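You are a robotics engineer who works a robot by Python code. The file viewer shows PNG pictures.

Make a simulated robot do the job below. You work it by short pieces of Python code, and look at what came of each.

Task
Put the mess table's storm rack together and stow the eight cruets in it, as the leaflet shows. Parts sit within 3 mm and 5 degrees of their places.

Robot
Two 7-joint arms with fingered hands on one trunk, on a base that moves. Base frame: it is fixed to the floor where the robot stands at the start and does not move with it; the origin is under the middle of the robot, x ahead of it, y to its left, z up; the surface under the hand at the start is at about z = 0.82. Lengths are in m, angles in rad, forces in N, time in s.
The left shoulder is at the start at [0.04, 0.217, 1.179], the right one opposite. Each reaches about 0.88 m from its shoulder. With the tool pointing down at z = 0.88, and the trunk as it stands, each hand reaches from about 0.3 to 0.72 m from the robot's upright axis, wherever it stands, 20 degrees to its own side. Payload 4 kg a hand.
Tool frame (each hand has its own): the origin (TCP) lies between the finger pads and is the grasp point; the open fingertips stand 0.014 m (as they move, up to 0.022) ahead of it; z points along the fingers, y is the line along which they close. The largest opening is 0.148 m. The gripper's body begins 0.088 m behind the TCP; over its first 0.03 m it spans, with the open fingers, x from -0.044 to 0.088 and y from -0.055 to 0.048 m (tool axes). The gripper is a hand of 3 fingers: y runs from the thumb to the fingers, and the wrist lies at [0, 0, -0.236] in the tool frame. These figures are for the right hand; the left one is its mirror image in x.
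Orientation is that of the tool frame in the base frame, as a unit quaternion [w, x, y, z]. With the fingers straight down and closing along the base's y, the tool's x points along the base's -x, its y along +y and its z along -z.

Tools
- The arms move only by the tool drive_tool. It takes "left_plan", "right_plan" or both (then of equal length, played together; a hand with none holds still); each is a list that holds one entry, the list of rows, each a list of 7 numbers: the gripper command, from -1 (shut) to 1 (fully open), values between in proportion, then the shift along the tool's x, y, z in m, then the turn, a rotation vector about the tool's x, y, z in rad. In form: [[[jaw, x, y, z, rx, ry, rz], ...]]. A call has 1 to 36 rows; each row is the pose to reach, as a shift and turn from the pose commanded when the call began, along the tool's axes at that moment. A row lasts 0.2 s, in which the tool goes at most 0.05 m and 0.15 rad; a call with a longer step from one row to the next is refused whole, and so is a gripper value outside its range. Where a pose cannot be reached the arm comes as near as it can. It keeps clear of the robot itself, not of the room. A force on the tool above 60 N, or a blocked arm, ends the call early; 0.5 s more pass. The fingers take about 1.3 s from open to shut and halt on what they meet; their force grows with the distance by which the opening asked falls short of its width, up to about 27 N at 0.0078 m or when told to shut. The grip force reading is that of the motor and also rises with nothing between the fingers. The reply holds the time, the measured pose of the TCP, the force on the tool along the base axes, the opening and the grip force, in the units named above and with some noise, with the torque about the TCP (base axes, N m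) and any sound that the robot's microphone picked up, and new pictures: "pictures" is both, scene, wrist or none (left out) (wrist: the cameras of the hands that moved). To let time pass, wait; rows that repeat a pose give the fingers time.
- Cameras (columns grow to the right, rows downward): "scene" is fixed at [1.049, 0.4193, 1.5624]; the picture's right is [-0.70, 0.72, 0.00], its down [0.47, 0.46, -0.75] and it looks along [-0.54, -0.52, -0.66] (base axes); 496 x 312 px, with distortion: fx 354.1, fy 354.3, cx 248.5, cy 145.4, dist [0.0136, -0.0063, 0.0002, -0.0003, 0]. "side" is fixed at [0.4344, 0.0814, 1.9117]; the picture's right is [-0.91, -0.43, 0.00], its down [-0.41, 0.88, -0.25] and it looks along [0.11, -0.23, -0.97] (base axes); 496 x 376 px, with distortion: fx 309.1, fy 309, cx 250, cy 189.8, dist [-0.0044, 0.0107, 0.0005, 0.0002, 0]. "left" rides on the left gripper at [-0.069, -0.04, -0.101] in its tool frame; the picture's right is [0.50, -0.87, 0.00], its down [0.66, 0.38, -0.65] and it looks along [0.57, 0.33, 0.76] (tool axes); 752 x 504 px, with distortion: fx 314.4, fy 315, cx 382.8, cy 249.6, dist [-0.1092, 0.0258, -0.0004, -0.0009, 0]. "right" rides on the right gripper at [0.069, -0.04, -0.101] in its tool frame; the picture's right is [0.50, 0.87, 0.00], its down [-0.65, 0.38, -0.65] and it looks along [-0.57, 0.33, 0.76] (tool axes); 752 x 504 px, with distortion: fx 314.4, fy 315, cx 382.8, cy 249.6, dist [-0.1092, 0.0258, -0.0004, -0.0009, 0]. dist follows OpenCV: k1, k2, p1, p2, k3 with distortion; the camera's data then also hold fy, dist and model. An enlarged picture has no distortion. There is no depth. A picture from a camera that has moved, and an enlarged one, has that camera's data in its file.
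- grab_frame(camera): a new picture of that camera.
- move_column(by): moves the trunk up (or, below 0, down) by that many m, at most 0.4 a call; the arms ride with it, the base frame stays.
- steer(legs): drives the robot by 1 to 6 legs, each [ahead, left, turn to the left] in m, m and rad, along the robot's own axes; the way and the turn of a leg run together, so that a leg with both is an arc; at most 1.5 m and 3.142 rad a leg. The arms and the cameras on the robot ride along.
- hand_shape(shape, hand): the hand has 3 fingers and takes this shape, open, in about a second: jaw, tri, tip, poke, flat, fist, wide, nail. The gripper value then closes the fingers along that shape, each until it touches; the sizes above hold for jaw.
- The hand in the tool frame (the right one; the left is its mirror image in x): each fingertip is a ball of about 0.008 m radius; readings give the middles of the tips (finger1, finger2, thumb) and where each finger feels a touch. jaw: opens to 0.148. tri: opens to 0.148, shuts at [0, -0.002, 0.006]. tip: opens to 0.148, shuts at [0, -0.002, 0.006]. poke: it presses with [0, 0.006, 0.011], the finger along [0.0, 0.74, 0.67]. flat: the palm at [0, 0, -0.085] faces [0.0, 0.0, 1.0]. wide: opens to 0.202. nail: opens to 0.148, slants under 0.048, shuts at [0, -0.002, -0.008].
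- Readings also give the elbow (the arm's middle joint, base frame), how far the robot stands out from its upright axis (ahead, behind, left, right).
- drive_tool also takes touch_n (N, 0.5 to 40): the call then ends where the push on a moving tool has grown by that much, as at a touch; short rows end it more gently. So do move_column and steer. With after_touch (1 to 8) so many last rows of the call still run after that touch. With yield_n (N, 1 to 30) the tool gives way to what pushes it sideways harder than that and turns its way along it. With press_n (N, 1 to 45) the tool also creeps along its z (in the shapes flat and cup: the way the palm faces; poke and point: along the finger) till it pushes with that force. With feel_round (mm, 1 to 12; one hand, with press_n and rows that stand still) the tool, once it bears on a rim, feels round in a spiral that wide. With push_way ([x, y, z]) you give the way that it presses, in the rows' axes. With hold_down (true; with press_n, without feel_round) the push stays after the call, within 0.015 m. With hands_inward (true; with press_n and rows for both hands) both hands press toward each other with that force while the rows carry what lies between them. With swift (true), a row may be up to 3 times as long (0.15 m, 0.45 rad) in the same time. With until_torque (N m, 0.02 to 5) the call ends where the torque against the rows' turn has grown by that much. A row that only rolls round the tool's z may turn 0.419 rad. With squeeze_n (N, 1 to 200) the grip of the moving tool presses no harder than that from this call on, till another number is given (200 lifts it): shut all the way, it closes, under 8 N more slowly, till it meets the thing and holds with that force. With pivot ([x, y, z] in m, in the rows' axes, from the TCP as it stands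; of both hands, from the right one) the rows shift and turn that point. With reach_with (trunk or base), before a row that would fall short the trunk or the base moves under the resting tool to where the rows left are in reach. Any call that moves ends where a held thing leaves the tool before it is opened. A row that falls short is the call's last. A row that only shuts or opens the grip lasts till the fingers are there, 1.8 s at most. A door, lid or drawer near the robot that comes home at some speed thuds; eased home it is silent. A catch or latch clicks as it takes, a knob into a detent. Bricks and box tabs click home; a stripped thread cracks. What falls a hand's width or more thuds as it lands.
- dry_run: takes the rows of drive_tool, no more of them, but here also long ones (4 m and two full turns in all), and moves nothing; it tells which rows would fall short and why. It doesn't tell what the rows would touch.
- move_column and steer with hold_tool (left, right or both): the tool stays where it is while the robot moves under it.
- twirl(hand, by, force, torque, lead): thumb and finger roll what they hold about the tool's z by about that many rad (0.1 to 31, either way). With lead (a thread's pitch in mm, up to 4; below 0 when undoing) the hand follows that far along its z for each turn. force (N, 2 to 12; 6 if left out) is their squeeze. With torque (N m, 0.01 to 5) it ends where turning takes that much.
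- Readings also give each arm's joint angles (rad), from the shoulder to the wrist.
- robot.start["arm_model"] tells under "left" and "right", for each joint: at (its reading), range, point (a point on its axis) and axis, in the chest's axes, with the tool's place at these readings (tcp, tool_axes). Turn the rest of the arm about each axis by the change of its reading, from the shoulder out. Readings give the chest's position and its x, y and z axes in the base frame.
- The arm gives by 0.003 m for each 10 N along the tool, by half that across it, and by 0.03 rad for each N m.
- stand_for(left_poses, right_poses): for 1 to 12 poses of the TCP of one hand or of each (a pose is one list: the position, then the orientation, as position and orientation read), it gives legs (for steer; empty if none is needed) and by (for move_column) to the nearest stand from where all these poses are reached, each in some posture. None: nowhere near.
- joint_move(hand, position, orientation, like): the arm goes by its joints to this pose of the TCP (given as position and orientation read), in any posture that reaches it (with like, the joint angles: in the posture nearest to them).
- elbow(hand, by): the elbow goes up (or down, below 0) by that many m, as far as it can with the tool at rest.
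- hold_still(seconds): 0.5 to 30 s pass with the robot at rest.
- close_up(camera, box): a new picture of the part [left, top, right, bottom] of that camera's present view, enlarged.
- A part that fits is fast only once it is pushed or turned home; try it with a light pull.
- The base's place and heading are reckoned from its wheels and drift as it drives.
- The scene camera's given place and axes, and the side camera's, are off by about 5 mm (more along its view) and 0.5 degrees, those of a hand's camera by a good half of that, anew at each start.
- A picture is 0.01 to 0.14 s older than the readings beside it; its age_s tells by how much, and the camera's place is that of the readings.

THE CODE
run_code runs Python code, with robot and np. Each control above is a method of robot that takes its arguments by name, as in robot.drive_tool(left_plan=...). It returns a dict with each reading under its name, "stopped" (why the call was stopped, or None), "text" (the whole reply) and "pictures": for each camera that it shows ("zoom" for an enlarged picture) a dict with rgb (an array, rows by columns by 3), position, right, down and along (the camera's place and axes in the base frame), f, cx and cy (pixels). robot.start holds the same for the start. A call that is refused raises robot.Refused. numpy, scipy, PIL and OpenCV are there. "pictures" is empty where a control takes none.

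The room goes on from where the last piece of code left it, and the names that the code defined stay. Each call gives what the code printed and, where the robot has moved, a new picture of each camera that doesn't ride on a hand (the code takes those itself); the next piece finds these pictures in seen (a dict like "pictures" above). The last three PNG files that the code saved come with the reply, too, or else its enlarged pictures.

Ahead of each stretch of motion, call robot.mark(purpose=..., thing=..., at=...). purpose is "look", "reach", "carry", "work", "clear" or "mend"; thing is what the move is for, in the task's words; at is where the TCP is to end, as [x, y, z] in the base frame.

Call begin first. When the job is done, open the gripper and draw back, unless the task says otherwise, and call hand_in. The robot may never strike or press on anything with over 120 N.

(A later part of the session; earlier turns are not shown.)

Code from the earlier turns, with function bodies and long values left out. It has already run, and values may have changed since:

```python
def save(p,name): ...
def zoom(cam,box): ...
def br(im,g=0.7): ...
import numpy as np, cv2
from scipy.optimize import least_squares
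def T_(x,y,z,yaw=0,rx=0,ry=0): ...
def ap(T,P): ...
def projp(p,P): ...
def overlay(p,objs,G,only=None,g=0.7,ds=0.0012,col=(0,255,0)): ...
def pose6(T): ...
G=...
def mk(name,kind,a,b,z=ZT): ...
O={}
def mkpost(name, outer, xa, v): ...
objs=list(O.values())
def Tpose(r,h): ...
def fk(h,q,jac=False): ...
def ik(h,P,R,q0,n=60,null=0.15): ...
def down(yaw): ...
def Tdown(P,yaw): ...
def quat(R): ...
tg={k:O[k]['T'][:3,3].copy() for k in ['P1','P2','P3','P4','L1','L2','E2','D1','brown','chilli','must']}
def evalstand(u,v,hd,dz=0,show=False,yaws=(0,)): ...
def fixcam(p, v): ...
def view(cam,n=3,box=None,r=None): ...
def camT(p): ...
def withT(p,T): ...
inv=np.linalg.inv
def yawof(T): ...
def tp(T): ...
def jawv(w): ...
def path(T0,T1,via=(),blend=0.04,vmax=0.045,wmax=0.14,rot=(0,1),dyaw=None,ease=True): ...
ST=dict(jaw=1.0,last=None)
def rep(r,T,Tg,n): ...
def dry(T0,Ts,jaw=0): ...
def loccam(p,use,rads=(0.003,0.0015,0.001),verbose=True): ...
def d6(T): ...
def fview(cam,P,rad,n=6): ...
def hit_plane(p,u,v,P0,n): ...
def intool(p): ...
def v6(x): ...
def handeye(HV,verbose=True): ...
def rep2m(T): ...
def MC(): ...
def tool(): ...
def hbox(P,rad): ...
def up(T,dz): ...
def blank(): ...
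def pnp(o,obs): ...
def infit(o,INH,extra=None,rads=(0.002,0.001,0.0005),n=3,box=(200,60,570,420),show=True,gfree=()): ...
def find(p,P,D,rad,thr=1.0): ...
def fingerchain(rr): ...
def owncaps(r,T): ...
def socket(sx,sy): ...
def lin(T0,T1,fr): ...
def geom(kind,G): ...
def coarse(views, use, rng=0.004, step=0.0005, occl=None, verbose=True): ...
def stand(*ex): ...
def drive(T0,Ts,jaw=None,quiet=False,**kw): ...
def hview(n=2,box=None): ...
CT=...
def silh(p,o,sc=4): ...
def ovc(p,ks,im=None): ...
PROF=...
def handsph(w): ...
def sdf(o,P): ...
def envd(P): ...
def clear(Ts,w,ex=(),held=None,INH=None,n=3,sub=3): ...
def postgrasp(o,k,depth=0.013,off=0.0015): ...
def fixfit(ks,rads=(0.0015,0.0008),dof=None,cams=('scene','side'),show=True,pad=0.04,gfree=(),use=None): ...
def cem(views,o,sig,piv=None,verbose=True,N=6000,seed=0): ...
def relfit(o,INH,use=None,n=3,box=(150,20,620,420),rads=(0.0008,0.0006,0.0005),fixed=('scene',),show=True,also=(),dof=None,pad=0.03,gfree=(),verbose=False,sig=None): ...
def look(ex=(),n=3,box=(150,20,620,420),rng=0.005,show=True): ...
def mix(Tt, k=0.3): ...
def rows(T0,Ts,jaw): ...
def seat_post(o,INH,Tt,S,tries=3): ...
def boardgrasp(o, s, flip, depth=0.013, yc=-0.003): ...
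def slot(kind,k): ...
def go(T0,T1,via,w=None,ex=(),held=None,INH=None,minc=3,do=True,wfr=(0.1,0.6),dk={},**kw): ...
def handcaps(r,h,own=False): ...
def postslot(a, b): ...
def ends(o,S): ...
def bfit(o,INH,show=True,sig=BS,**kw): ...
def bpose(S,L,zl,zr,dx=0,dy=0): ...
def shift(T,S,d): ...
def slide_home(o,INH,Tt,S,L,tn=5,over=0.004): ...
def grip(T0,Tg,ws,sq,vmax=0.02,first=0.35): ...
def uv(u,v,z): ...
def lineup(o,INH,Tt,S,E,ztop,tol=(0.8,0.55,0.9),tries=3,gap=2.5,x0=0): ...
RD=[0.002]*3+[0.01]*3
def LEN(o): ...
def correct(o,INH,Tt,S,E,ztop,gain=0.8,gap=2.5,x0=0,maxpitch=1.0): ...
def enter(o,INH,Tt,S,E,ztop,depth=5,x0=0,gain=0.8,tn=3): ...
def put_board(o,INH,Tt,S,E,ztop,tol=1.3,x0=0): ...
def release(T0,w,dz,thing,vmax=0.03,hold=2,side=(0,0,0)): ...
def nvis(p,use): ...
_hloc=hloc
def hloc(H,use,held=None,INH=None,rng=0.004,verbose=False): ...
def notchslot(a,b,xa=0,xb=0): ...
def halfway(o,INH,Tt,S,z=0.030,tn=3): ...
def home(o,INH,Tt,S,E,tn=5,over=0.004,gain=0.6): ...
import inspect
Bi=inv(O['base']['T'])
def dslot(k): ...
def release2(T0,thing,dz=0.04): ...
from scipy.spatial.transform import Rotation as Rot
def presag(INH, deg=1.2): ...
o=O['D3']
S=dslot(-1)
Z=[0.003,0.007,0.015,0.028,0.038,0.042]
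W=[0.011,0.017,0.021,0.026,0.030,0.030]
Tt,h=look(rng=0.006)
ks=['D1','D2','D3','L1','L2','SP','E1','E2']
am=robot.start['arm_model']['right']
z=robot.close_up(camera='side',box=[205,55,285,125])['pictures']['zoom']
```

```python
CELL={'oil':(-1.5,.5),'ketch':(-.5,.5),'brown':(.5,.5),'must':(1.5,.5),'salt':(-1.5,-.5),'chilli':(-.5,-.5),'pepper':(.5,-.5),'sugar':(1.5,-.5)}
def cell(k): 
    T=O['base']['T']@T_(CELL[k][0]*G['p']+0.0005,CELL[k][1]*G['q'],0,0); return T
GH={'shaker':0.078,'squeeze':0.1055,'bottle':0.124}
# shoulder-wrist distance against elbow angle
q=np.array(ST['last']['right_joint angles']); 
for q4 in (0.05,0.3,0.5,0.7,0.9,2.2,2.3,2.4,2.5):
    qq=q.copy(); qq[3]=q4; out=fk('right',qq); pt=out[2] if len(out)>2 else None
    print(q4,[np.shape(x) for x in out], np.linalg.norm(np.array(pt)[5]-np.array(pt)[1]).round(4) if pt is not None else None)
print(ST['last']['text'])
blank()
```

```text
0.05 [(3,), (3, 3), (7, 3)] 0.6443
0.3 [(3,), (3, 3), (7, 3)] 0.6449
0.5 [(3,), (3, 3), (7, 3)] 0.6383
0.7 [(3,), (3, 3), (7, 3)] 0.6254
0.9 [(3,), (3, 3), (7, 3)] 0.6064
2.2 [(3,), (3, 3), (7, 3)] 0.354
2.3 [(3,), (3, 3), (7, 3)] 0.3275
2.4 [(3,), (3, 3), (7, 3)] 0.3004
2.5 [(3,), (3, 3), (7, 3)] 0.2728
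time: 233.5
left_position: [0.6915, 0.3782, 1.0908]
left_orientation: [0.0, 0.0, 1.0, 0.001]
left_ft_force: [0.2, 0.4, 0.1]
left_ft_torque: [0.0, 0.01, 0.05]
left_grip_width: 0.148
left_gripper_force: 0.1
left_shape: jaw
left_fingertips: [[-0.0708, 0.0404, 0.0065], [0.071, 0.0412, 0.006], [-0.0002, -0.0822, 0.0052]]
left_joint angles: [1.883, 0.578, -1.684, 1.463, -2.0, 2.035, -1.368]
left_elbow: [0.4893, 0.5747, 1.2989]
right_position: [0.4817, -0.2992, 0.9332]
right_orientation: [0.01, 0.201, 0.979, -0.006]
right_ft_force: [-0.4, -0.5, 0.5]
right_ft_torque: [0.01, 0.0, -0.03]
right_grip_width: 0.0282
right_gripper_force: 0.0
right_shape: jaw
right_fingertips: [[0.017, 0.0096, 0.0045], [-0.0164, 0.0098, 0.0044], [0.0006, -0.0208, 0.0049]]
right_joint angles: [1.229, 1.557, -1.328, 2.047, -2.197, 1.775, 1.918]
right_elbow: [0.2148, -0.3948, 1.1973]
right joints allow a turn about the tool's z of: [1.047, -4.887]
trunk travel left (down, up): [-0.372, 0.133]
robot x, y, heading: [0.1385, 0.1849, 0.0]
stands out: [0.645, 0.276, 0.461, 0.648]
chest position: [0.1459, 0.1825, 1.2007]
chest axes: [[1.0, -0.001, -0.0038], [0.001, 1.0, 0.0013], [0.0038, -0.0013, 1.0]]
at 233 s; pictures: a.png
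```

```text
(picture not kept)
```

```python
from scipy.ndimage import map_coordinates, gaussian_filter1d
CYL={'shaker':[(0.005,0.063,0.024),(0.074,0.084,0.0198)],'squeeze':[(0.005,0.088,0.024),(0.102,0.112,0.018)],'bottle':[(0.005,0.078,0.024),(0.119,0.132,0.0126)]}
LAB={}
def capd(P,caps):
    d=np.full(len(P),9.)
    for a,b,r in caps:
        ab=np.asarray(b)-a; t=np.clip((P-a)@ab/max(ab@ab,1e-12),0,1); d=np.minimum(d,np.linalg.norm(P-a-t[:,None]*ab,axis=1)-r)
    return d
def hidden(p,P,o,m=0.0015):
    C=p['position']; D=C-P; L=np.linalg.norm(D,axis=1,keepdims=True); D=D/L; ts=np.arange(0.003,0.26,0.003)
    Q=(P[:,None]+D[:,None]*np.minimum(ts[None,:,None],L[:,None]-0.012)).reshape(-1,3); d=np.full(len(Q),9.)
    for x in objs:
        if x is o or x['kind']=='base': continue
        if np.linalg.norm(Q-x['T'][:3,3],axis=1).min()<0.19: d=np.minimum(d,sdf(x,Q))
    d=np.minimum(d,capd(Q,p.get('caps',[]))); hid=(d.reshape(len(P),-1)<m).any(1)
    ts=np.arange(0.3,0.7,0.015); Q=(P[:,None]+D[:,None]*np.minimum(ts[None,:,None],L[:,None]-0.012)).reshape(-1,3)
    hid|=(capd(Q,p.get('caps',[])).reshape(len(P),-1)<m).any(1)
    hid|=(sdf(o,(P[:,None]+D[:,None]*np.arange(0.006,0.12,0.004)[None,:,None]).reshape(-1,3)).reshape(len(P),-1)<-0.0006).any(1)
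    return hid
def cgroups(p,o,T=None,lab=True):
    T=o['T'] if T is None else T; c=ap(inv(T),p['position']).ravel(); rho=np.hypot(*c[:2]); ph=np.arctan2(c[1],c[0]); out=[]
    for z0,z1,r in CYL[CT[o['name']]]:
        if rho<r*1.15: continue
        for s in (-1,1):
            th=ph+s*np.arccos(r/rho); z=np.arange(z0,z1,0.0012); out.append((np.stack([0*z+r*np.cos(th),0*z+r*np.sin(th),z],1),np.tile([0,0,1.],(len(z),1)),'s'))
    if lab and rho>0.03:
        for z in LAB.get(CT[o['name']],()):
            th=ph+np.linspace(-0.8,0.8,30)*np.arccos(0.024/rho); out.append((np.stack([0.0241*np.cos(th),0.0241*np.sin(th),0*th+z],1),np.stack([-np.sin(th),np.cos(th),0*th],1),'l'))
    return out
def cmeas(p,o,rad,lab=True):
    if '_lg' not in p: p['_lg']=cv2.GaussianBlur(np.sqrt(p['rgb'].astype(np.float32)/255)*255,(0,0),0.9)
    im=p['_lg']; H,W=im.shape[:2]; M=[]
    for Pl,Dl,kind in cgroups(p,o,lab=lab):
        P=ap(o['T'],Pl); dep=(P-p['position'])@p['along']
        if dep.min()<0.02: continue
        u=projp(p,P); t=projp(p,ap(o['T'],Pl+Dl*1e-4))-u; t/=np.linalg.norm(t,axis=1,keepdims=True); n=np.stack([-t[:,1],t[:,0]],1); k=p['f']/dep
        mg=rad*k+3; ok=(u[:,0]>mg)&(u[:,0]<W-mg)&(u[:,1]>mg)&(u[:,1]<H-mg)
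        if ok.sum()<6: continue
        ok&=~hidden(p,P,o)
        if ok.sum()<6: continue
        Pl,u,n,k=Pl[ok],u[ok],n[ok],k[ok]; st=0.0001; s=np.arange(-rad-0.0006,rad+0.00061,st); X=u[:,None]+n[:,None]*(s[None,:,None]*k[:,None,None])
        pr=np.stack([map_coordinates(im[...,c],[X[...,1],X[...,0]],order=1,mode='nearest') for c in range(3)],-1)
        g=np.linalg.norm(gaussian_filter1d(pr,2.0,axis=1,order=1),axis=2); gs=g/(g+1.5)
        N=len(u); f=np.linspace(-1,1,N); c0=len(s)//2; R=int(rad/st); best=(-1,0,0); span=np.linalg.norm(Pl[-1]-Pl[0]); B=int(min(R*0.7,span/2*0.045/st))
        for b in range(-B,B+1):
            idx=np.clip(c0+np.arange(-R,R+1)[None]+np.round(b*f).astype(int)[:,None],0,len(s)-1); sc=np.take_along_axis(gs,idx,1).mean(0)*(1-0.15*(np.arange(-R,R+1)/R)**2); a=sc.argmax()
            if sc[a]>best[0]: best=(sc[a],a-R,b)
        i0=np.clip(c0+best[1]+np.round(best[2]*f).astype(int),3,len(s)-4); win=i0[:,None]+np.arange(-3,4); gw=np.take_along_axis(g,win,1); j=gw.argmax(1); good=(j>0)&(j<6)&(gw.max(1)>0.25)
        if good.sum()<5: continue
        off=s[i0+j-3]; gm=gw.max(1)
        M.append(dict(Pl=Pl[good],u=(u+n*(off*k)[:,None])[good],n=n[good],k=k[good],w=(gm/(gm+1.0))[good],kind=kind,off=off[good]))
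    return M
def Tx(T,x,piv): # small move (world axes) about a world point
    M=np.eye(4); M[:3,:3]=Rot.from_rotvec([x[3],x[4],0]).as_matrix(); M[:3,3]=piv-M[:3,:3]@piv+x[:3]; return M@T
def cfit(vv,o,sig=(0.003,0.003,0.002,0.03,0.03),rads=(0.003,0.0015,0.0008),zp=0.0,lab=True,say=True):
    T0=o['T'].copy(); piv=ap(T0,[0,0,zp]).ravel(); x=np.zeros(5); sig=np.array(sig)
    for rad in rads:
        MM={c:cmeas(p,o,rad,lab) for c,p in vv.items()}
        def res(y):
            T=Tx(T0,y*sig,piv); R=[]
            for c,M in MM.items():
                for m in M: R.append(((projp(vv[c],ap(T,m['Pl']))-m['u'])*m['n']).sum(1)/m['k']/0.0004*m['w'])
            R=np.concatenate(R+[np.zeros(1)]); return np.r_[np.sign(R)*np.sqrt(np.log1p(R**2))*0.45,y]
        s=least_squares(res,x/sig,diff_step=None,x_scale=1.0); x=s.x*sig; o['T']=Tx(T0,x,piv)
    sd=np.sqrt(np.diag(np.linalg.inv(s.jac.T@s.jac)))*sig
    if say: print(o['name'],'moved',(x[:3]*1000).round(1),np.degrees(x[3:]).round(2),'sd',(sd[:3]*1000).round(2),np.degrees(sd[3:]).round(2),{c:[f"{m['kind']}{len(m['u'])}:{m['off'].mean()*1000:.1f}" for m in M] for c,M in MM.items()})
    return x
# label band heights from the scene camera
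vs={}
for k in ['oil','brown','ketch','must','sugar','chilli','pepper']:
    o=O[k]; P=ap(o['T'],np.array([[0,0,0],[0,0,0.13]])); p_=fview('scene',P,0.035); vs[k]=p_
    c=ap(inv(o['T']),p_['position']).ravel(); ph=np.arctan2(c[1],c[0]); z=np.arange(0.01,0.075,0.0001); th=ph+np.linspace(-0.8,0.8,21)
    Q=np.stack([0.024*np.cos(th)[:,None]+0*z,0.024*np.sin(th)[:,None]+0*z,0*th[:,None]+z],-1).reshape(-1,3); u=projp(p_,ap(o['T'],Q))
    pr=np.stack([map_coordinates(p_['rgb'][...,c].astype(float),[u[:,1],u[:,0]],order=1) for c in range(3)],-1).reshape(21,-1,3).min(2); pr=np.percentile(pr,70,axis=0); g=gaussian_filter1d(pr,3,order=1)
    print(k,z[g.argmax()].round(4),z[g.argmin()].round(4))
pl=robot.grab_frame(camera='left')['pictures']['left']; save(br(pl),'a.png')
```

```text
oil 0.0423 0.0607
brown 0.0438 0.0617
ketch 0.0427 0.0614
must 0.0568 0.0617
sugar 0.0438 0.0621
chilli 0.0429 0.0487
pepper 0.0436 0.0618
at 233 s; pictures: a.png
```

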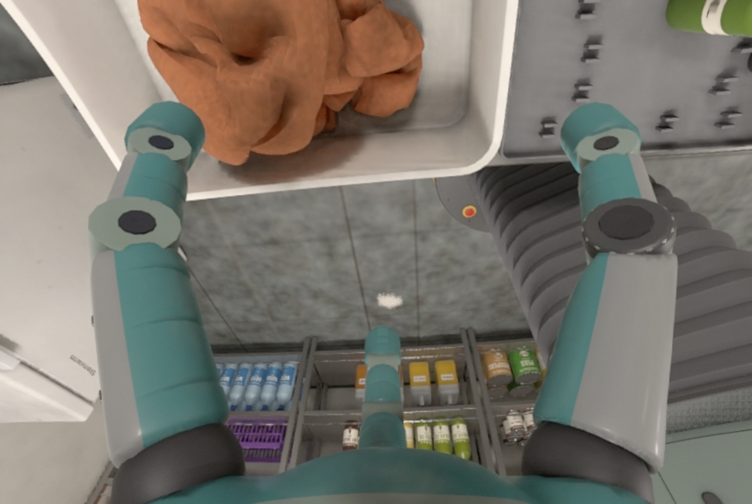

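```python
zl=robot.close_up(camera='left',box=[0,0,376,504])['pictures']['zoom']; im=br(zl).copy()
print(zl['rgb'].shape)
for v_ in (0.8,0.9,1.0,1.1,1.2):
    for z_,col in ((0,(255,0,0)),(1.05,(0,0,255))):
        P=np.array([uv(u_,v_,z_) for u_ in np.arange(-0.4,0.9,0.02)]); ok=(P-zl['position'])@zl['along']>0.05
        for q_ in projp(zl,P[ok]):
            if np.abs(q_).max()<3000: cv2.circle(im,tuple(int(t) for t in q_),1,col,-1)
        q_=projp(zl,uv(0.15,v_,z_))[0]
        if np.abs(q_).max()<3000: cv2.putText(im,str(v_),tuple(int(t) for t in q_),0,0.4,col,1)
save(cv2.resize(im,None,fx=2,fy=2),'a.png')
LAB={k:(0.0433,0.0617) for k in CYL}
ims=[]
for k in CT:
    o=O[k]; P=ap(o['T'],np.array([[0,0,0],[0,0,0.13]])); vv={c:fview(c,P,0.035) for c in ('scene','side')}
    cfit(vv,o,sig=(0.002,0.002,0.0002,0.001,0.001),rads=(0.002,0.001,0.0008)); print('   ',o['T'][:3,3].round(4))
    ims.append(cv2.resize(ovc(vv['scene'],[k]),(300,450)))
save(np.vstack([np.hstack(ims[:4]),np.hstack(ims[4:])]),'b.png')
```

```text
(503, 752, 3)
salt moved [-0.8  0.4  0. ] [-0.  0.] sd [0.13 0.17 0.19] [0.06 0.06] {'scene': ['s16:-1.0', 's49:0.1', 'l19:-0.2'], 'side': ['s14:0.0', 's49:0.0', 's9:-0.3', 'l5:-0.3']}
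    [ 0.5825 -0.1517  0.8262]
pepper moved [-0.6  0.9  0. ] [ 0. -0.] sd [0.13 0.13 0.18] [0.06 0.06] {'scene': ['s19:-0.7', 's36:0.2', 's7:1.0', 'l15:-0.1', 'l20:-0.1'], 'side': ['s48:-0.4', 's48:0.3', 'l23:0.5', 'l21:0.0']}
    [ 0.5225 -0.0102  0.8262]
sugar moved [-0.6  0.   0. ] [0. 0.] sd [0.17 0.18 0.18] [0.06 0.06] {'scene': ['s16:-0.9', 's35:0.2', 's6:0.9', 'l23:-0.0', 'l23:0.1'], 'side': ['s15:-0.5', 's16:1.0', 'l20:0.2', 'l19:-0.1']}
    [ 0.6764 -0.0029  0.8262]
chilli moved [-0.7  0.6 -0. ] [-0.  0.] sd [0.17 0.15 0.18] [0.06 0.06] {'scene': ['s16:-0.6', 's40:0.2', 's9:0.7', 'l19:0.0', 'l17:0.1'], 'side': ['s23:-0.3', 's32:0.9', 's8:-0.8', 'l18:0.1', 'l20:-0.0']}
    [0.8197 0.1237 0.8262]
oil moved [ 0.1  0.2 -0.2] [-0.01  0.  ] sd [0.18 0.14 0.18] [0.05 0.06] {'scene': ['s24:-0.5', 's30:0.4', 's9:-0.6', 's10:0.3', 'l20:0.3', 'l20:0.4'], 'side': ['s26:-0.2', 's21:0.1', 's11:-0.4', 's11:0.1', 'l16:0.5', 'l21:0.1']}
    [0.6133 0.0713 0.826 ]
brown moved [ 0.6 -0.3 -0.2] [0.01 0.01] sd [0.15 0.17 0.18] [0.06 0.06] {'scene': ['s37:-0.9', 's31:0.4', 's11:-0.4', 's11:-0.1', 'l17:0.2', 'l21:0.2'], 'side': ['s11:-0.2', 's19:0.9', 's11:-0.4', 's11:0.5', 'l19:0.3', 'l18:0.2']}
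    [0.8752 0.0123 0.826 ]
ketch moved [ 0.3 -0.9 -0.1] [-0.01  0.  ] sd [0.13 0.14 0.17] [0.06 0.06] {'scene': ['s50:-0.2', 's16:0.6', 's9:-0.3', 'l17:0.1', 'l21:0.3'], 'side': ['s13:-0.3', 's64:0.1', 's9:-0.2', 'l13:-0.0', 'l20:0.6']}
    [ 0.6532 -0.0754  0.8261]
must moved [-0.2 -0.3 -0.1] [-0.01  0.  ] sd [0.12 0.12 0.17] [0.06 0.06] {'scene': ['s23:-0.7', 's54:0.1', 's6:0.0', 'l24:0.2', 'l22:0.2'], 'side': ['s17:-0.1', 's61:0.2', 's8:-0.8', 's9:-0.1', 'l17:-0.2', 'l13:-0.1']}
    [ 0.7966 -0.1157  0.8261]
at 233 s; pictures: a.png, b.png
```

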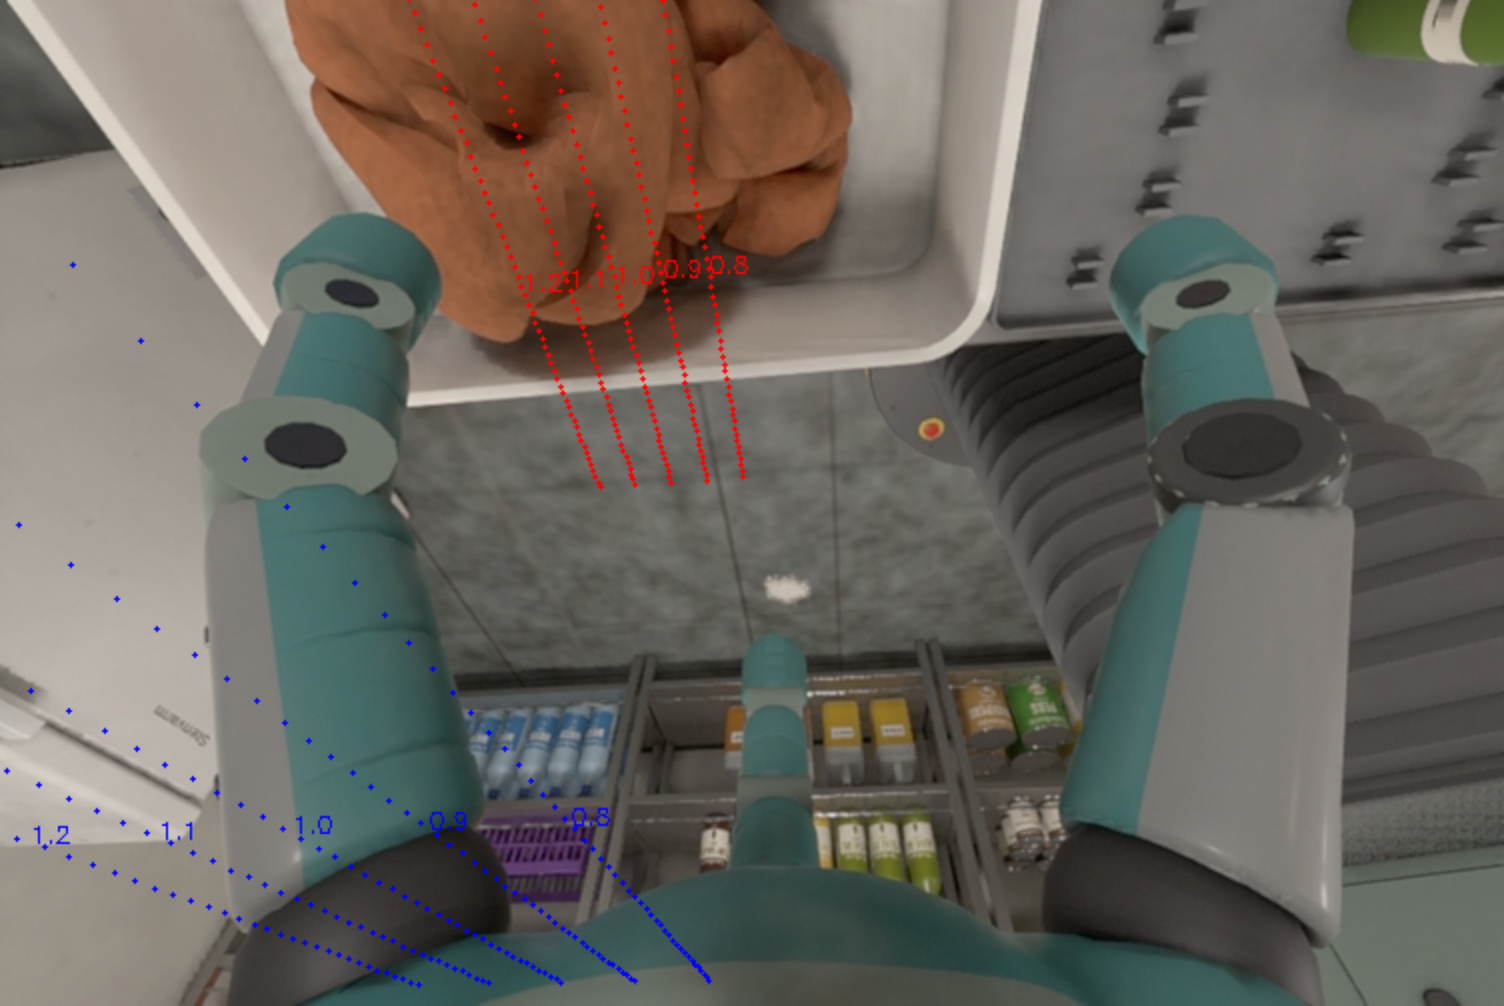

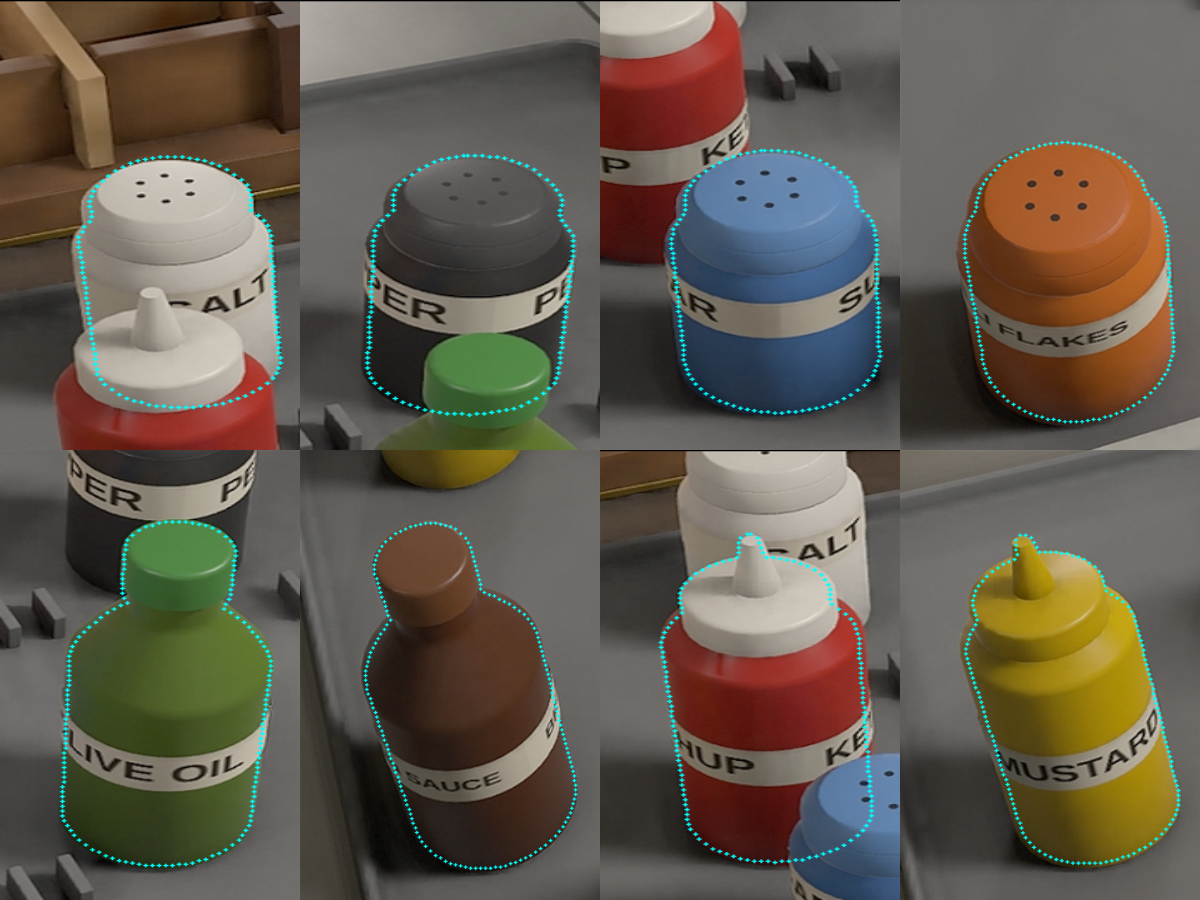

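```python
RB=0.0247
CYL={'shaker':[(0.005,0.063,RB),(0.074,0.084,0.0206)],'squeeze':[(0.005,0.088,RB),(0.102,0.112,0.0184)],'bottle':[(0.005,0.078,RB),(0.119,0.132,0.013)]}
mp={0.024:RB,0.022:0.0227,0.0198:0.0206,0.0205:0.0212,0.018:0.0184,0.0126:0.013}
for kk in PROF: PROF[kk]=[(z,mp.get(r,r)) for z,r in PROF[kk]]
for k in CT: O[k]['prof']=type(O[k]['prof'])(PROF[CT[k]]) if isinstance(O[k]['prof'],list) else np.array(PROF[CT[k]])
src=inspect.getsource(cgroups).replace('0.0241','(RB+0.0002)').replace('0.024/rho','RB/rho'); exec(src)
for k in CT:
    o=O[k]; P=ap(o['T'],np.array([[0,0,0],[0,0,0.13]])); vv={c:fview(c,P,0.035) for c in ('scene','side')}
    cfit(vv,o,sig=(0.002,0.002,0.0001,0.001,0.001),rads=(0.002,0.0012,0.001)); print('   ',o['T'][:3,3].round(4))
YAW=np.radians(7.2)
def cgrasp(k,T=None,yaw=None):
    T=O[k]['T'] if T is None else T
    return Tdown(T[:3,3]+[0,0,GH[CT[k]]+0.005],YAW if yaw is None else yaw)
DIA={'shaker':0.0412,'squeeze':0.0368,'bottle':0.026}
keep={k:O[k]['T'].copy() for k in CT}
for k in ['oil','ketch','must','brown','chilli','salt','pepper','sugar']:
    d=DIA[CT[k]]; Tg=cgrasp(k); c1=clear([up(Tg,0.06),Tg],d+0.018,ex=(k,),n=2); c0=clear([up(Tg,0.06),Tg],d+0.018,ex=[x for x in O if x!=k],n=1)
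    O[k]['T']=cell(k); Tp=cgrasp(k); c2=clear([up(Tp,0.05),Tp],d+0.012,ex=(k,),n=3); c3=clear([Tp],d-0.004,ex=[x for x in O if x!=k],n=1)
    print(k,'own',c0,'pick',c1,'place',c2,'grip',c3)
for k in CT: O[k]['T']=keep[k]
blank()
```

```text
salt moved [ 0.9 -0.1  0. ] [0. 0.] sd [0.12 0.16 0.1 ] [0.06 0.06] {'scene': ['s17:-0.6', 's49:0.1', 'l8:-0.6', 'l20:-0.8'], 'side': ['s21:-0.3', 's49:0.1', 's9:-0.0', 's9:-0.3', 'l13:-0.7', 'l15:0.0']}
    [ 0.5834 -0.1518  0.8263]
pepper moved [ 0.5 -0.5  0. ] [-0.   -0.01] sd [0.12 0.12 0.1 ] [0.06 0.06] {'scene': ['s40:-0.1', 's37:0.1', 's5:-0.7', 's6:0.7', 'l10:-0.4', 'l13:-0.4'], 'side': ['s49:0.2', 's49:-0.2', 's6:-0.9', 's9:0.7', 'l27:0.2', 'l26:-0.2']}
    [ 0.523  -0.0107  0.8263]
sugar moved [ 0.6 -0.6  0. ] [ 0.01 -0.  ] sd [0.15 0.12 0.1 ] [0.06 0.06] {'scene': ['s32:-0.2', 's32:0.3', 's5:-0.9', 's7:0.9', 'l18:-0.4', 'l20:-0.3'], 'side': ['s21:-0.2', 's49:0.1', 's8:-1.1', 's9:0.4', 'l26:0.0', 'l25:-0.2']}
    [ 0.677  -0.0035  0.8263]
chilli moved [ 0.4 -0.8  0. ] [ 0.01 -0.  ] sd [0.15 0.12 0.1 ] [0.06 0.06] {'scene': ['s37:-0.4', 's39:0.3', 's9:-0.7', 's9:0.8', 'l29:-0.2', 'l29:-0.1'], 'side': ['s26:-0.5', 's46:0.2', 's9:-0.9', 's9:0.1', 'l12:-0.2', 'l20:-0.3']}
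    [0.8201 0.1229 0.8262]
oil moved [-0.  -0.4  0. ] [-0.01 -0.  ] sd [0.15 0.11 0.1 ] [0.05 0.06] {'scene': ['s38:0.1', 's30:-0.2', 's11:-0.1', 's11:0.0', 'l25:-0.2', 'l30:-0.1'], 'side': ['s37:0.2', 's61:-0.0', 's11:-0.2', 's11:-0.5', 'l21:-0.1', 'l23:-0.5']}
    [0.6133 0.0709 0.8261]
brown moved [ 0.4 -0.2  0. ] [-0.   -0.01] sd [0.11 0.11 0.1 ] [0.05 0.05] {'scene': ['s47:-0.2', 's37:0.1', 's11:0.4', 's11:-0.0', 'l19:-0.4', 'l22:-0.4'], 'side': ['s24:-0.1', 's45:0.1', 's11:-0.2', 's11:-0.0', 'l24:-0.0', 'l30:-0.1']}
    [0.8756 0.0121 0.8261]
ketch moved [-0.1  1.   0. ] [ 0.   -0.01] sd [0.12 0.12 0.1 ] [0.06 0.06] {'scene': ['s51:-0.1', 's24:0.3', 's9:-0.5', 's8:0.5', 'l5:-0.5', 'l13:-0.4'], 'side': ['s41:-0.1', 's64:0.0', 's9:0.0', 'l23:0.2', 'l29:-0.2']}
    [ 0.6532 -0.0745  0.8261]
must moved [1.  0.2 0. ] [ 0. -0.] sd [0.11 0.11 0.1 ] [0.06 0.05] {'scene': ['s54:-0.2', 's55:0.2', 's9:0.1', 's5:0.0', 'l16:-0.4', 'l16:-0.4'], 'side': ['s56:-0.4', 's64:0.1', 's8:0.0', 's9:0.1', 'l25:0.1', 'l27:-0.2']}
    [ 0.7976 -0.1155  0.8261]
oil own [(8.0, 'oil', 'f2tip@1')] pick [(56.5, 'sugar', 'thtip@1'), (81.6, 'ketch', 'thmid@1')] place [(60.2, 'P1', 'f2tip@1'), (66.3, 'SP', 'f1tip@1'), (66.4, 'D3', 'thtip@1')] grip [(-3.0, 'oil', 'f2tip@0')]
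ketch own [(7.7, 'ketch', 'f1tip@1')] pick [(25.5, 'sugar', 'f2tip@1'), (58.2, 'salt', 'thtip@1')] place [(10.3, 'oil', 'f2mid@1'), (47.6, 'D3', 'f2tip@1'), (47.6, 'SP', 'f1tip@1')] grip [(-3.0, 'ketch', 'f2tip@0')]
must own [(7.7, 'must', 'f2tip@1')] pick [(74.4, 'brown', 'f2prox@1'), (94.6, 'table', 'f1tip@1')] place [(41.6, 'P4', 'thtip@1'), (47.6, 'SP', 'f1tip@1'), (47.8, 'E1', 'thtip@1')] grip [(-3.0, 'must', 'f2tip@0')]
brown own [(8.0, 'brown', 'thtip@1')] pick [(80.9, 'chilli', 'f1tip@1'), (113.1, 'table', 'f1tip@1')] place [(19.9, 'ketch', 'f2tip@1'), (20.0, 'must', 'thtip@1'), (66.2, 'SP', 'f1tip@1')] grip [(-3.0, 'brown', 'f2tip@0')]
chilli own [(7.9, 'chilli', 'f2tip@1')] pick [(24.2, 'basket', 'f2prox@1'), (67.2, 'table', 'f1tip@1')] place [(17.1, 'brown', 'thprox@1'), (17.1, 'oil', 'f2prox@1'), (20.2, 'D3', 'f2tip@1')] grip [(-3.0, 'chilli', 'f1tip@0')]
salt own [(7.9, 'salt', 'f2tip@1')] pick [(50.4, 'P1', 'thmid@1'), (54.8, 'SP', 'thtip@1')] place [(7.0, 'chilli', 'thtip@1'), (14.9, 'ketch', 'thmid@1'), (20.2, 'D3', 'thtip@1')] grip [(-3.0, 'salt', 'f2tip@0')]
pepper own [(7.9, 'pepper', 'f1tip@1')] pick [(67.3, 'table', 'f1tip@1'), (84.9, 'sugar', 'f2mid@1')] place [(7.0, 'chilli', 'f2tip@1'), (14.9, 'ketch', 'f2mid@1'), (14.9, 'must', 'thmid@1')] grip [(-3.0, 'pepper', 'f2tip@0')]
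sugar own [(7.9, 'sugar', 'thtip@1')] pick [(67.3, 'table', 'f1tip@1'), (198.3, 'basket', 'f2prox@1')] place [(7.0, 'pepper', 'f2tip@1'), (17.1, 'brown', 'f2prox@1'), (20.2, 'E1', 'thtip@1')] grip [(-3.0, 'sugar', 'f2tip@0')]
at 233 s; pictures: a.png
```

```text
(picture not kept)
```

```python
CYL['shaker'][1]=(0.074,0.084,0.0213); CYL['squeeze'][1]=(0.102,0.112,0.0186)
PROF['shaker']=[(z,{0.0206:0.0213,0.0212:0.0218}.get(r,r)) for z,r in PROF['shaker']]
for k in CT: O[k]['prof']=np.array(PROF[CT[k]]) if not isinstance(O[k]['prof'],list) else PROF[CT[k]]
DIA={'shaker':0.0426,'squeeze':0.0372,'bottle':0.026}
def clook(k,box=(150,20,620,504),show=True,rads=(0.005,0.002,0.001),keys=None):
    # tool position from a standing cruet seen by the hand camera (turn taken from the arm's reading)
    H=hview(2,list(box)); T0=tool(); o=O[k]; keep=o['T'].copy()
    h=withT(H,T0@MC()); h['caps']=owncaps(ST['last'],T0); h.pop('_lg',None)
    x=cfit({'hand':h},o,sig=(0.004,0.004,0.002,0.003,0.003),rads=rads,zp=0.12)
    if show: save(ovc(h,[k]),'a.png')
    o['T']=keep; Tt=T0.copy(); Tt[:3,3]-=x[:3]; print('tool',tp(Tt),'vs cmd',((Tt-ST['cmd'])[:3,3]*1000).round(1),'vs read',((Tt-T0)[:3,3]*1000).round(1))
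    return Tt
k='oil'; o=O[k]; Tg=cgrasp(k); T1=up(Tg,0.028)
robot.mark(purpose='reach',thing='olive oil cruet',at=Tg[:3,3].tolist())
r=go(Tt,T1,[[Tt[0,3]+0.005,Tt[1,3]+0.02,0.985],[0.56,-0.06,1.005],[Tg[0,3]-0.005,Tg[1,3]-0.012,1.01]],w=0.047,rot=(0.05,0.8),blend=0.05)
print(r['right_elbow'])
Tt=clook(k)
```

```text
12 rows; clearance [(15.4, 'oil', 'f2tip@12'), (24.4, 'SP', 'f2tip@0'), (25.3, 'D3', 'f1tip@0'), (27.3, 'L2', 'f1tip@0')] every row is in reach
t=237.1 n=12 stop=None tool=[0.6121 0.0738 0.981  7.2538 0.0206 0.2088] err=[-1.1  2.9 -2.1] [0.02 0.21 0.05] F=[-0.4, -1.1, 0.8] M=[-0.03, 0.01, 0.04] w=0.0469 gf=0.1
   ["right joints allow a turn about the tool's z of: [1.222, -5.236]"]
   q [1.47, 0.513, -1.36, 1.859, -2.377, 2.176, 2.011] tips [[0.0266, 0.0156, 0.0062], [-0.0276, 0.0147, 0.0055], [0.0004, -0.0318, 0.006]]
[0.5131, -0.1839, 1.1744]
oil moved [1.3 0.9 1.6] [0.   0.05] sd [0.34 0.27 1.31] [0.14 0.15] {'hand': ['s38:-0.1', 's37:0.2', 's11:0.3', 's11:-0.3', 'l28:-0.0', 'l30:-0.0']}
tool [0.6108 0.0729 0.9794 7.2538 0.0206 0.2088] vs cmd [-2.4  2.  -3.6] vs read [-1.3 -0.9 -1.6]
at 237 s; pictures: scene, side, a.png
```

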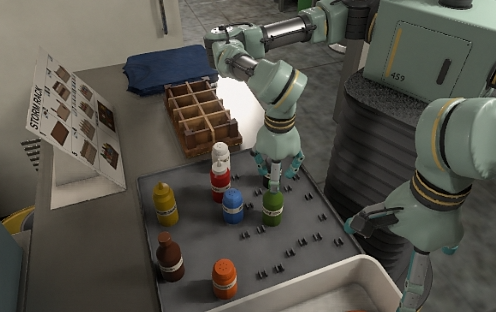

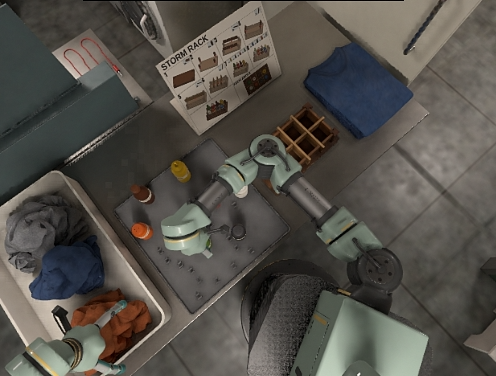

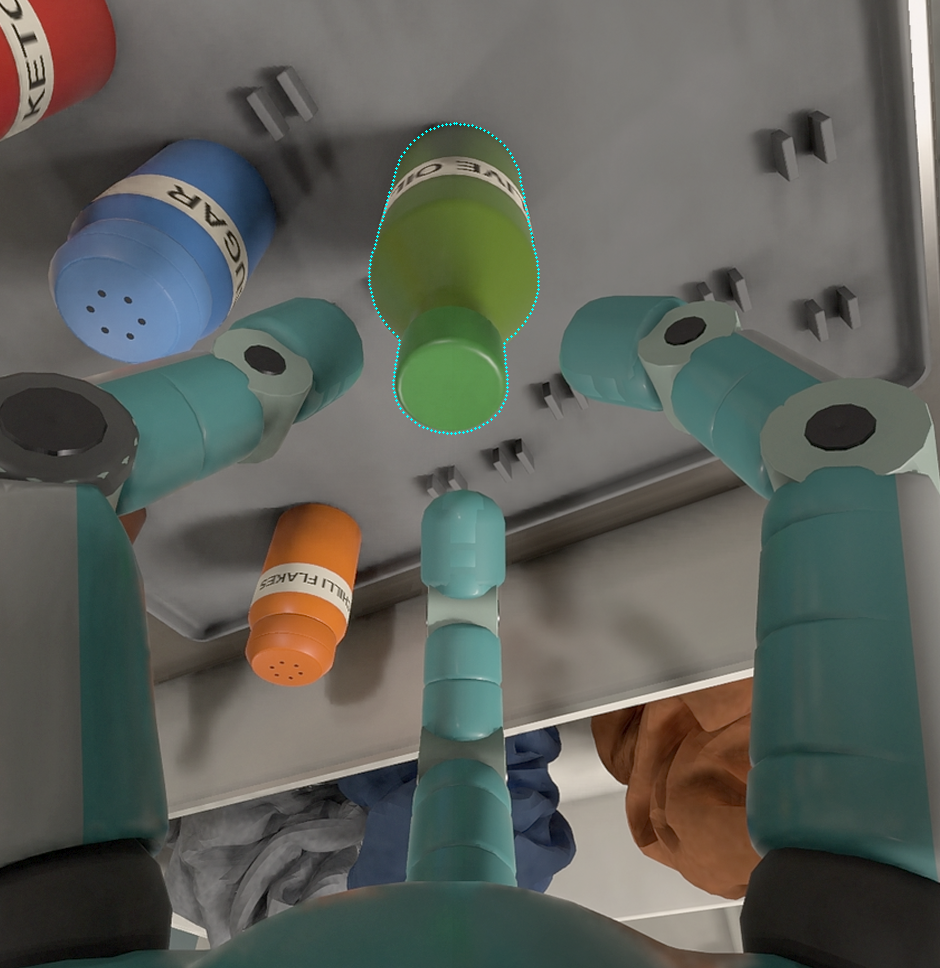

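```python
Tt[:3,3]=[0.6118,0.0735,0.9815]
d=DIA[CT[k]]
r=grip(mix(Tt,0.25),Tg,[d+0.008,d+0.001,d-0.008],14)
def hfit(k,INH,fixed=('scene','side'),show=True,loc=True,rng=0.007,rads=(0.003,0.0015,0.001),sig=(0.0015,0.0015,0.0015,0.03,0.03)):
    o=O[k]; H=hview(2,[100,0,660,440]); o['T']=H['tool']@INH
    if loc: h,Tt=hloc(H,stand(k),held=o,INH=INH,rng=rng)
    else:
        Tt=tool(); Tt[2,3]+=0.001; h=withT(H,Tt@MC())
    h['caps']=owncaps(ST['last'],Tt); h.pop('_lg',None); o['T']=Tt@INH
    P=ap(o['T'],np.array([[0,0,-0.03],[0,0,0.13]])); vv={c:fview(c,P,0.05) for c in fixed}; vv['hand']=h
    print('tool',tp(Tt),'vs cmd',((Tt-ST['cmd'])[:3,3]*1000).round(1))
    cfit(vv,o,sig=sig,rads=rads,zp=GH[CT[k]]); I=inv(Tt)@o['T']
    D=inv(cell(k))@o['T']; ax=D[:3,2]; print('in cell frame: bottom',(D[:3,3]*1000).round(1),'grip',(ap(D,[0,0,GH[CT[k]]]).ravel()*1000).round(1),'tilt',np.degrees(ax[:2]).round(2),'INH',(I[:3,3]*1000).round(1))
    if show:
        save(ovc(h,[k],overlay(h,objs,G)),'a.png')
        ims=[ovc(vv[c],[k],overlay(vv[c],objs,G)) for c in fixed]; ims=[cv2.resize(i,None,fx=600/i.shape[0],fy=600/i.shape[0],interpolation=cv2.INTER_CUBIC) for i in ims]
        if ims: save(np.hstack(ims),'b.png')
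    return I,Tt,D
INH=inv(Tg)@o['T']
INH,Tt,D=hfit(k,INH,loc=False)
```

```text
t=240.0 n=7 stop=None tool=[0.6124 0.0724 0.9554 7.2364 0.0455 0.127 ] err=[-0.9  1.5  0.3] [0.05 0.13 0.04] F=[-0.5, 0.2, -1.1] M=[-0.03, -0.03, -0.02] w=0.03 gf=13.6
   ['right_mean force: [-0.09, -0.03, -0.03]', 'right_touch: [[0.01, 0.0054, 0.0041], [-0.0118, 0.0059, 0.0039], [0.0005, -0.0134, 0.004]]', "right joints allow a turn about the tool's z of: [1.222, -5.236]"]
   q [1.419, 0.52, -1.374, 1.859, -2.405, 2.136, 2.023] tips [[0.015, 0.0085, 0.004], [-0.0152, 0.0091, 0.0038], [0.0002, -0.0191, 0.0037]]
tool [0.6124 0.0724 0.9564 7.2364 0.0455 0.127 ] vs cmd [-0.9  1.5  1.3]
oil moved [ 1.6 -2.   2.3] [ 1.07 -0.23] sd [0.54 0.46 0.28] [0.37 0.46] {'scene': ['s37:-0.5', 's30:-0.6', 'l30:-0.1', 'l30:0.1'], 'side': [], 'hand': ['s40:-0.3', 's38:-0.2', 'l29:0.0', 'l30:0.0']}
in cell frame: bottom [-362.8  -83.9  -17.7] grip [-360.5  -83.2  106.3] tilt [1.05 0.33] INH [ -2.1   0.  126.7]
at 240 s; pictures: scene, side, a.png, b.png
```

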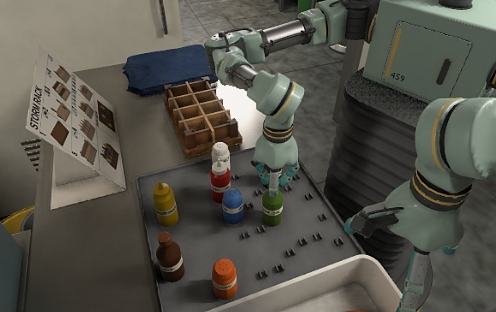

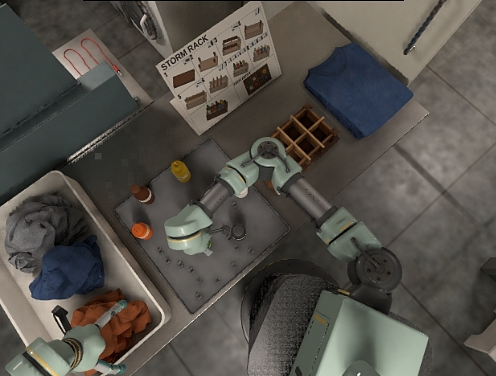

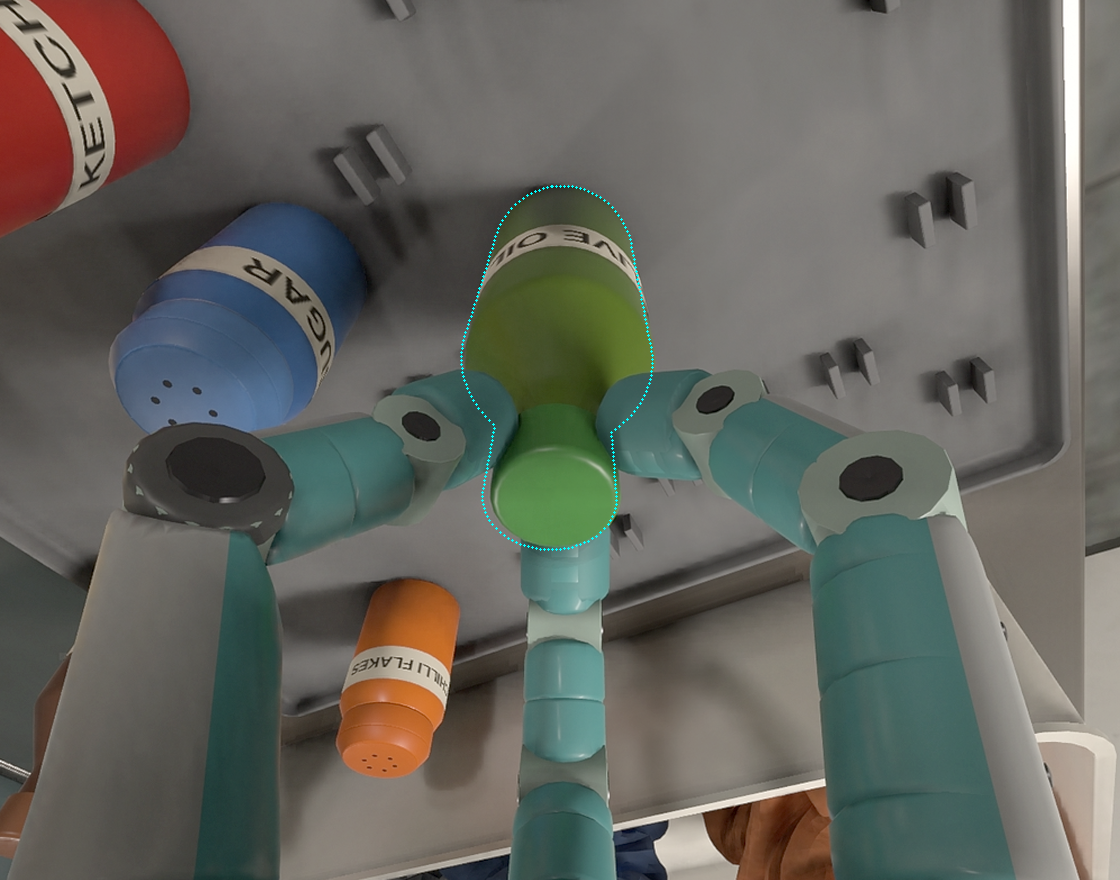

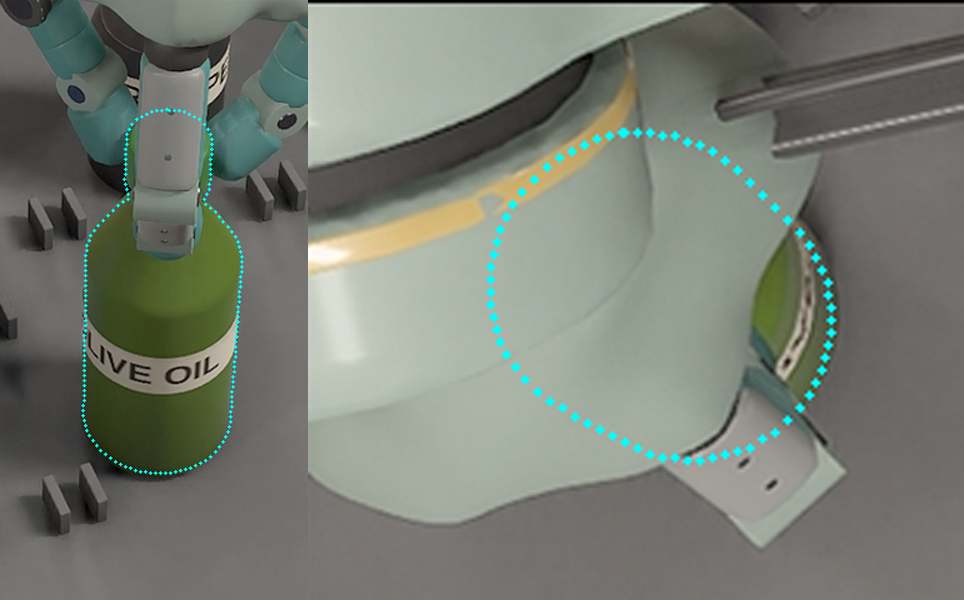

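```python
def tipcentre(r):
    P=np.array(r['right_fingertips'])[:,:2]; A=2*(P[1:]-P[0]); b=(P[1:]**2).sum(1)-(P[0]**2).sum(); return np.linalg.solve(A,b)
def inhand(k,Tg,show=True):
    o=O[k]; I=inv(Tg)@o['T']; c=tipcentre(ST['last']); I[:2,3]=c; I[2,3]-=0.0015
    H=hview(2,[100,0,660,440]); Tt=lin(tool(),ST['cmd'],[0.3])[0]; Tt[2,3]+=0.0007; h=withT(H,Tt@MC()); h['caps']=owncaps(ST['last'],Tt); h.pop('_lg',None); o['T']=Tt@I
    cfit({'hand':h},o,sig=(0.0005,0.0005,0.0015,0.02,0.02),zp=GH[CT[k]]); I=inv(Tt)@o['T']
    print('tips centre',(c*1000).round(1),'INH',(I[:3,3]*1000).round(1),'tool',tp(Tt))
    if show: save(ovc(h,[k]),'a.png')
    return I,Tt
o['T']=keep[k].copy()
INH,Tt=inhand(k,Tg,show=False)
def over(k,INH,dz):
    # tool pose that puts the cruet upright dz above its cell floor, with the hand's yaw kept
    T=cell(k); Tt_=Tdown([0,0,0],YAW); R=(Tt_@INH)[:3,:3]; yw=np.arctan2(R[1,0],R[0,0]); S=T_(*T[:3,3],yw); return up(S,dz)@inv(INH)
T1=over(k,INH,0.070); print(tp(T1))
robot.mark(purpose='carry',thing='olive oil cruet',at=over(k,INH,0)[:3,3].tolist())
r=go(Tt,T1,[[Tt[0,3]-0.003,Tt[1,3],1.075],[0.568,-0.08,1.085],[*T1[:2,3],1.085]],held=o,INH=INH,ex=(k,),minc=-3,vmax=0.04,blend=0.04,do=False)
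blank()
```

```text
oil moved [ 0.4 -0.2  0.9] [ 0.7  -0.62] sd [0.41 0.39 0.95] [0.28 0.33] {'hand': ['s43:0.0', 's37:0.1', 'l29:-0.0', 'l30:0.0']}
tips centre [-0.3 -1.1] INH [ -2.2   0.  126.6] tool [0.6126 0.072  0.956  7.2255 0.0319 0.0889]
[ 0.5501 -0.2929  1.0439  7.2    -0.6873  0.62  ]
15 rows; clearance [(2.0, 'table', 'held@0'), (17.7, 'P1', 'held@15'), (22.9, 'L1', 'held@15'), (23.1, 'D3', 'held@15')] every row is in reach
at 240 s; pictures: scene, side, a.png
```

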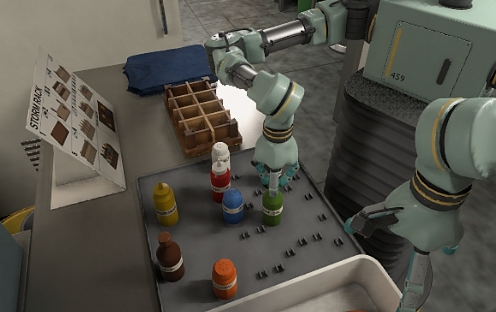

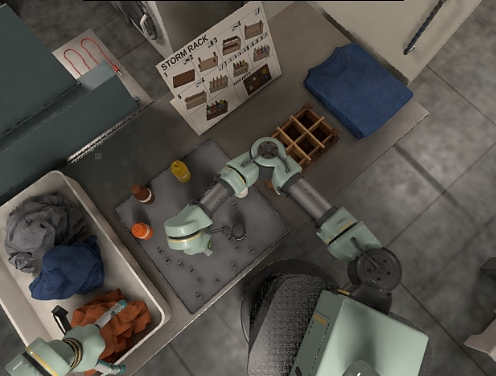

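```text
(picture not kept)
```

```python
Iv=inv(Tg)@keep[k]; Iv[:3,3]=[-0.0003,-0.0008,0.127]; INH=lin(Iv,INH,[0.5])[0]
T1=over(k,INH,0.069)
r=go(Tt,T1,[[Tt[0,3]-0.003,Tt[1,3],1.075],[0.568,-0.08,1.085],[*T1[:2,3],1.085]],held=o,INH=INH,ex=(k,),minc=-3,vmax=0.04,blend=0.04)
INH,Tt,D=hfit(k,INH,sig=(0.0007,0.0007,0.0015,0.02,0.02))
```

```text
15 rows; clearance [(2.0, 'table', 'held@0'), (16.8, 'P1', 'held@15'), (22.0, 'L1', 'held@15'), (22.2, 'D3', 'held@15')] every row is in reach
t=244.1 n=15 stop=None tool=[ 0.548  -0.2955  1.0405  7.2774 -0.5196  0.1426] err=[-2.3 -2.4 -2.7] [-0.18 -0.17  0.08] F=[0.2, -0.8, -1.2] M=[0.03, -0.03, 0.02] w=0.0293 gf=14.4
   ['right_touch: [[0.0093, 0.005, 0.0034], [-0.0114, 0.0062, 0.0041], [-0.001, -0.014, 0.0041]]', "right joints allow a turn about the tool's z of: [2.269, -4.189]"]
   q [1.778, 1.354, -1.553, 1.792, -2.278, 2.22, 1.1] tips [[0.0137, 0.0081, 0.0034], [-0.0152, 0.0091, 0.0038], [0.0005, -0.0201, 0.0045]]
coarse [1.5 3.5 1. ] score 3.56 next 3.41 n 690
tool [ 0.548  -0.2963  1.042   7.1728 -0.4099  0.0695] vs cmd [-2.3 -3.2 -1.2]
oil moved [ 0.7 -0.  -1.3] [ 1.07 -0.29] sd [0.32 0.35 0.2 ] [0.27 0.25] {'scene': ['s29:-0.0', 's46:0.4', 'l30:-0.2', 'l30:0.1'], 'side': ['s30:-0.6', 's17:-0.4', 'l25:0.1', 'l30:0.1'], 'hand': ['s39:-0.0', 's40:0.5', 'l28:0.1', 'l30:0.1']}
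in cell frame: bottom [ 1.1  0.1 66.6] grip [  3.5  -0.2 190.6] tilt [ 1.12 -0.1 ] INH [ -2.9   1.7 128. ]
at 244 s; pictures: scene, side, a.png, b.png
```

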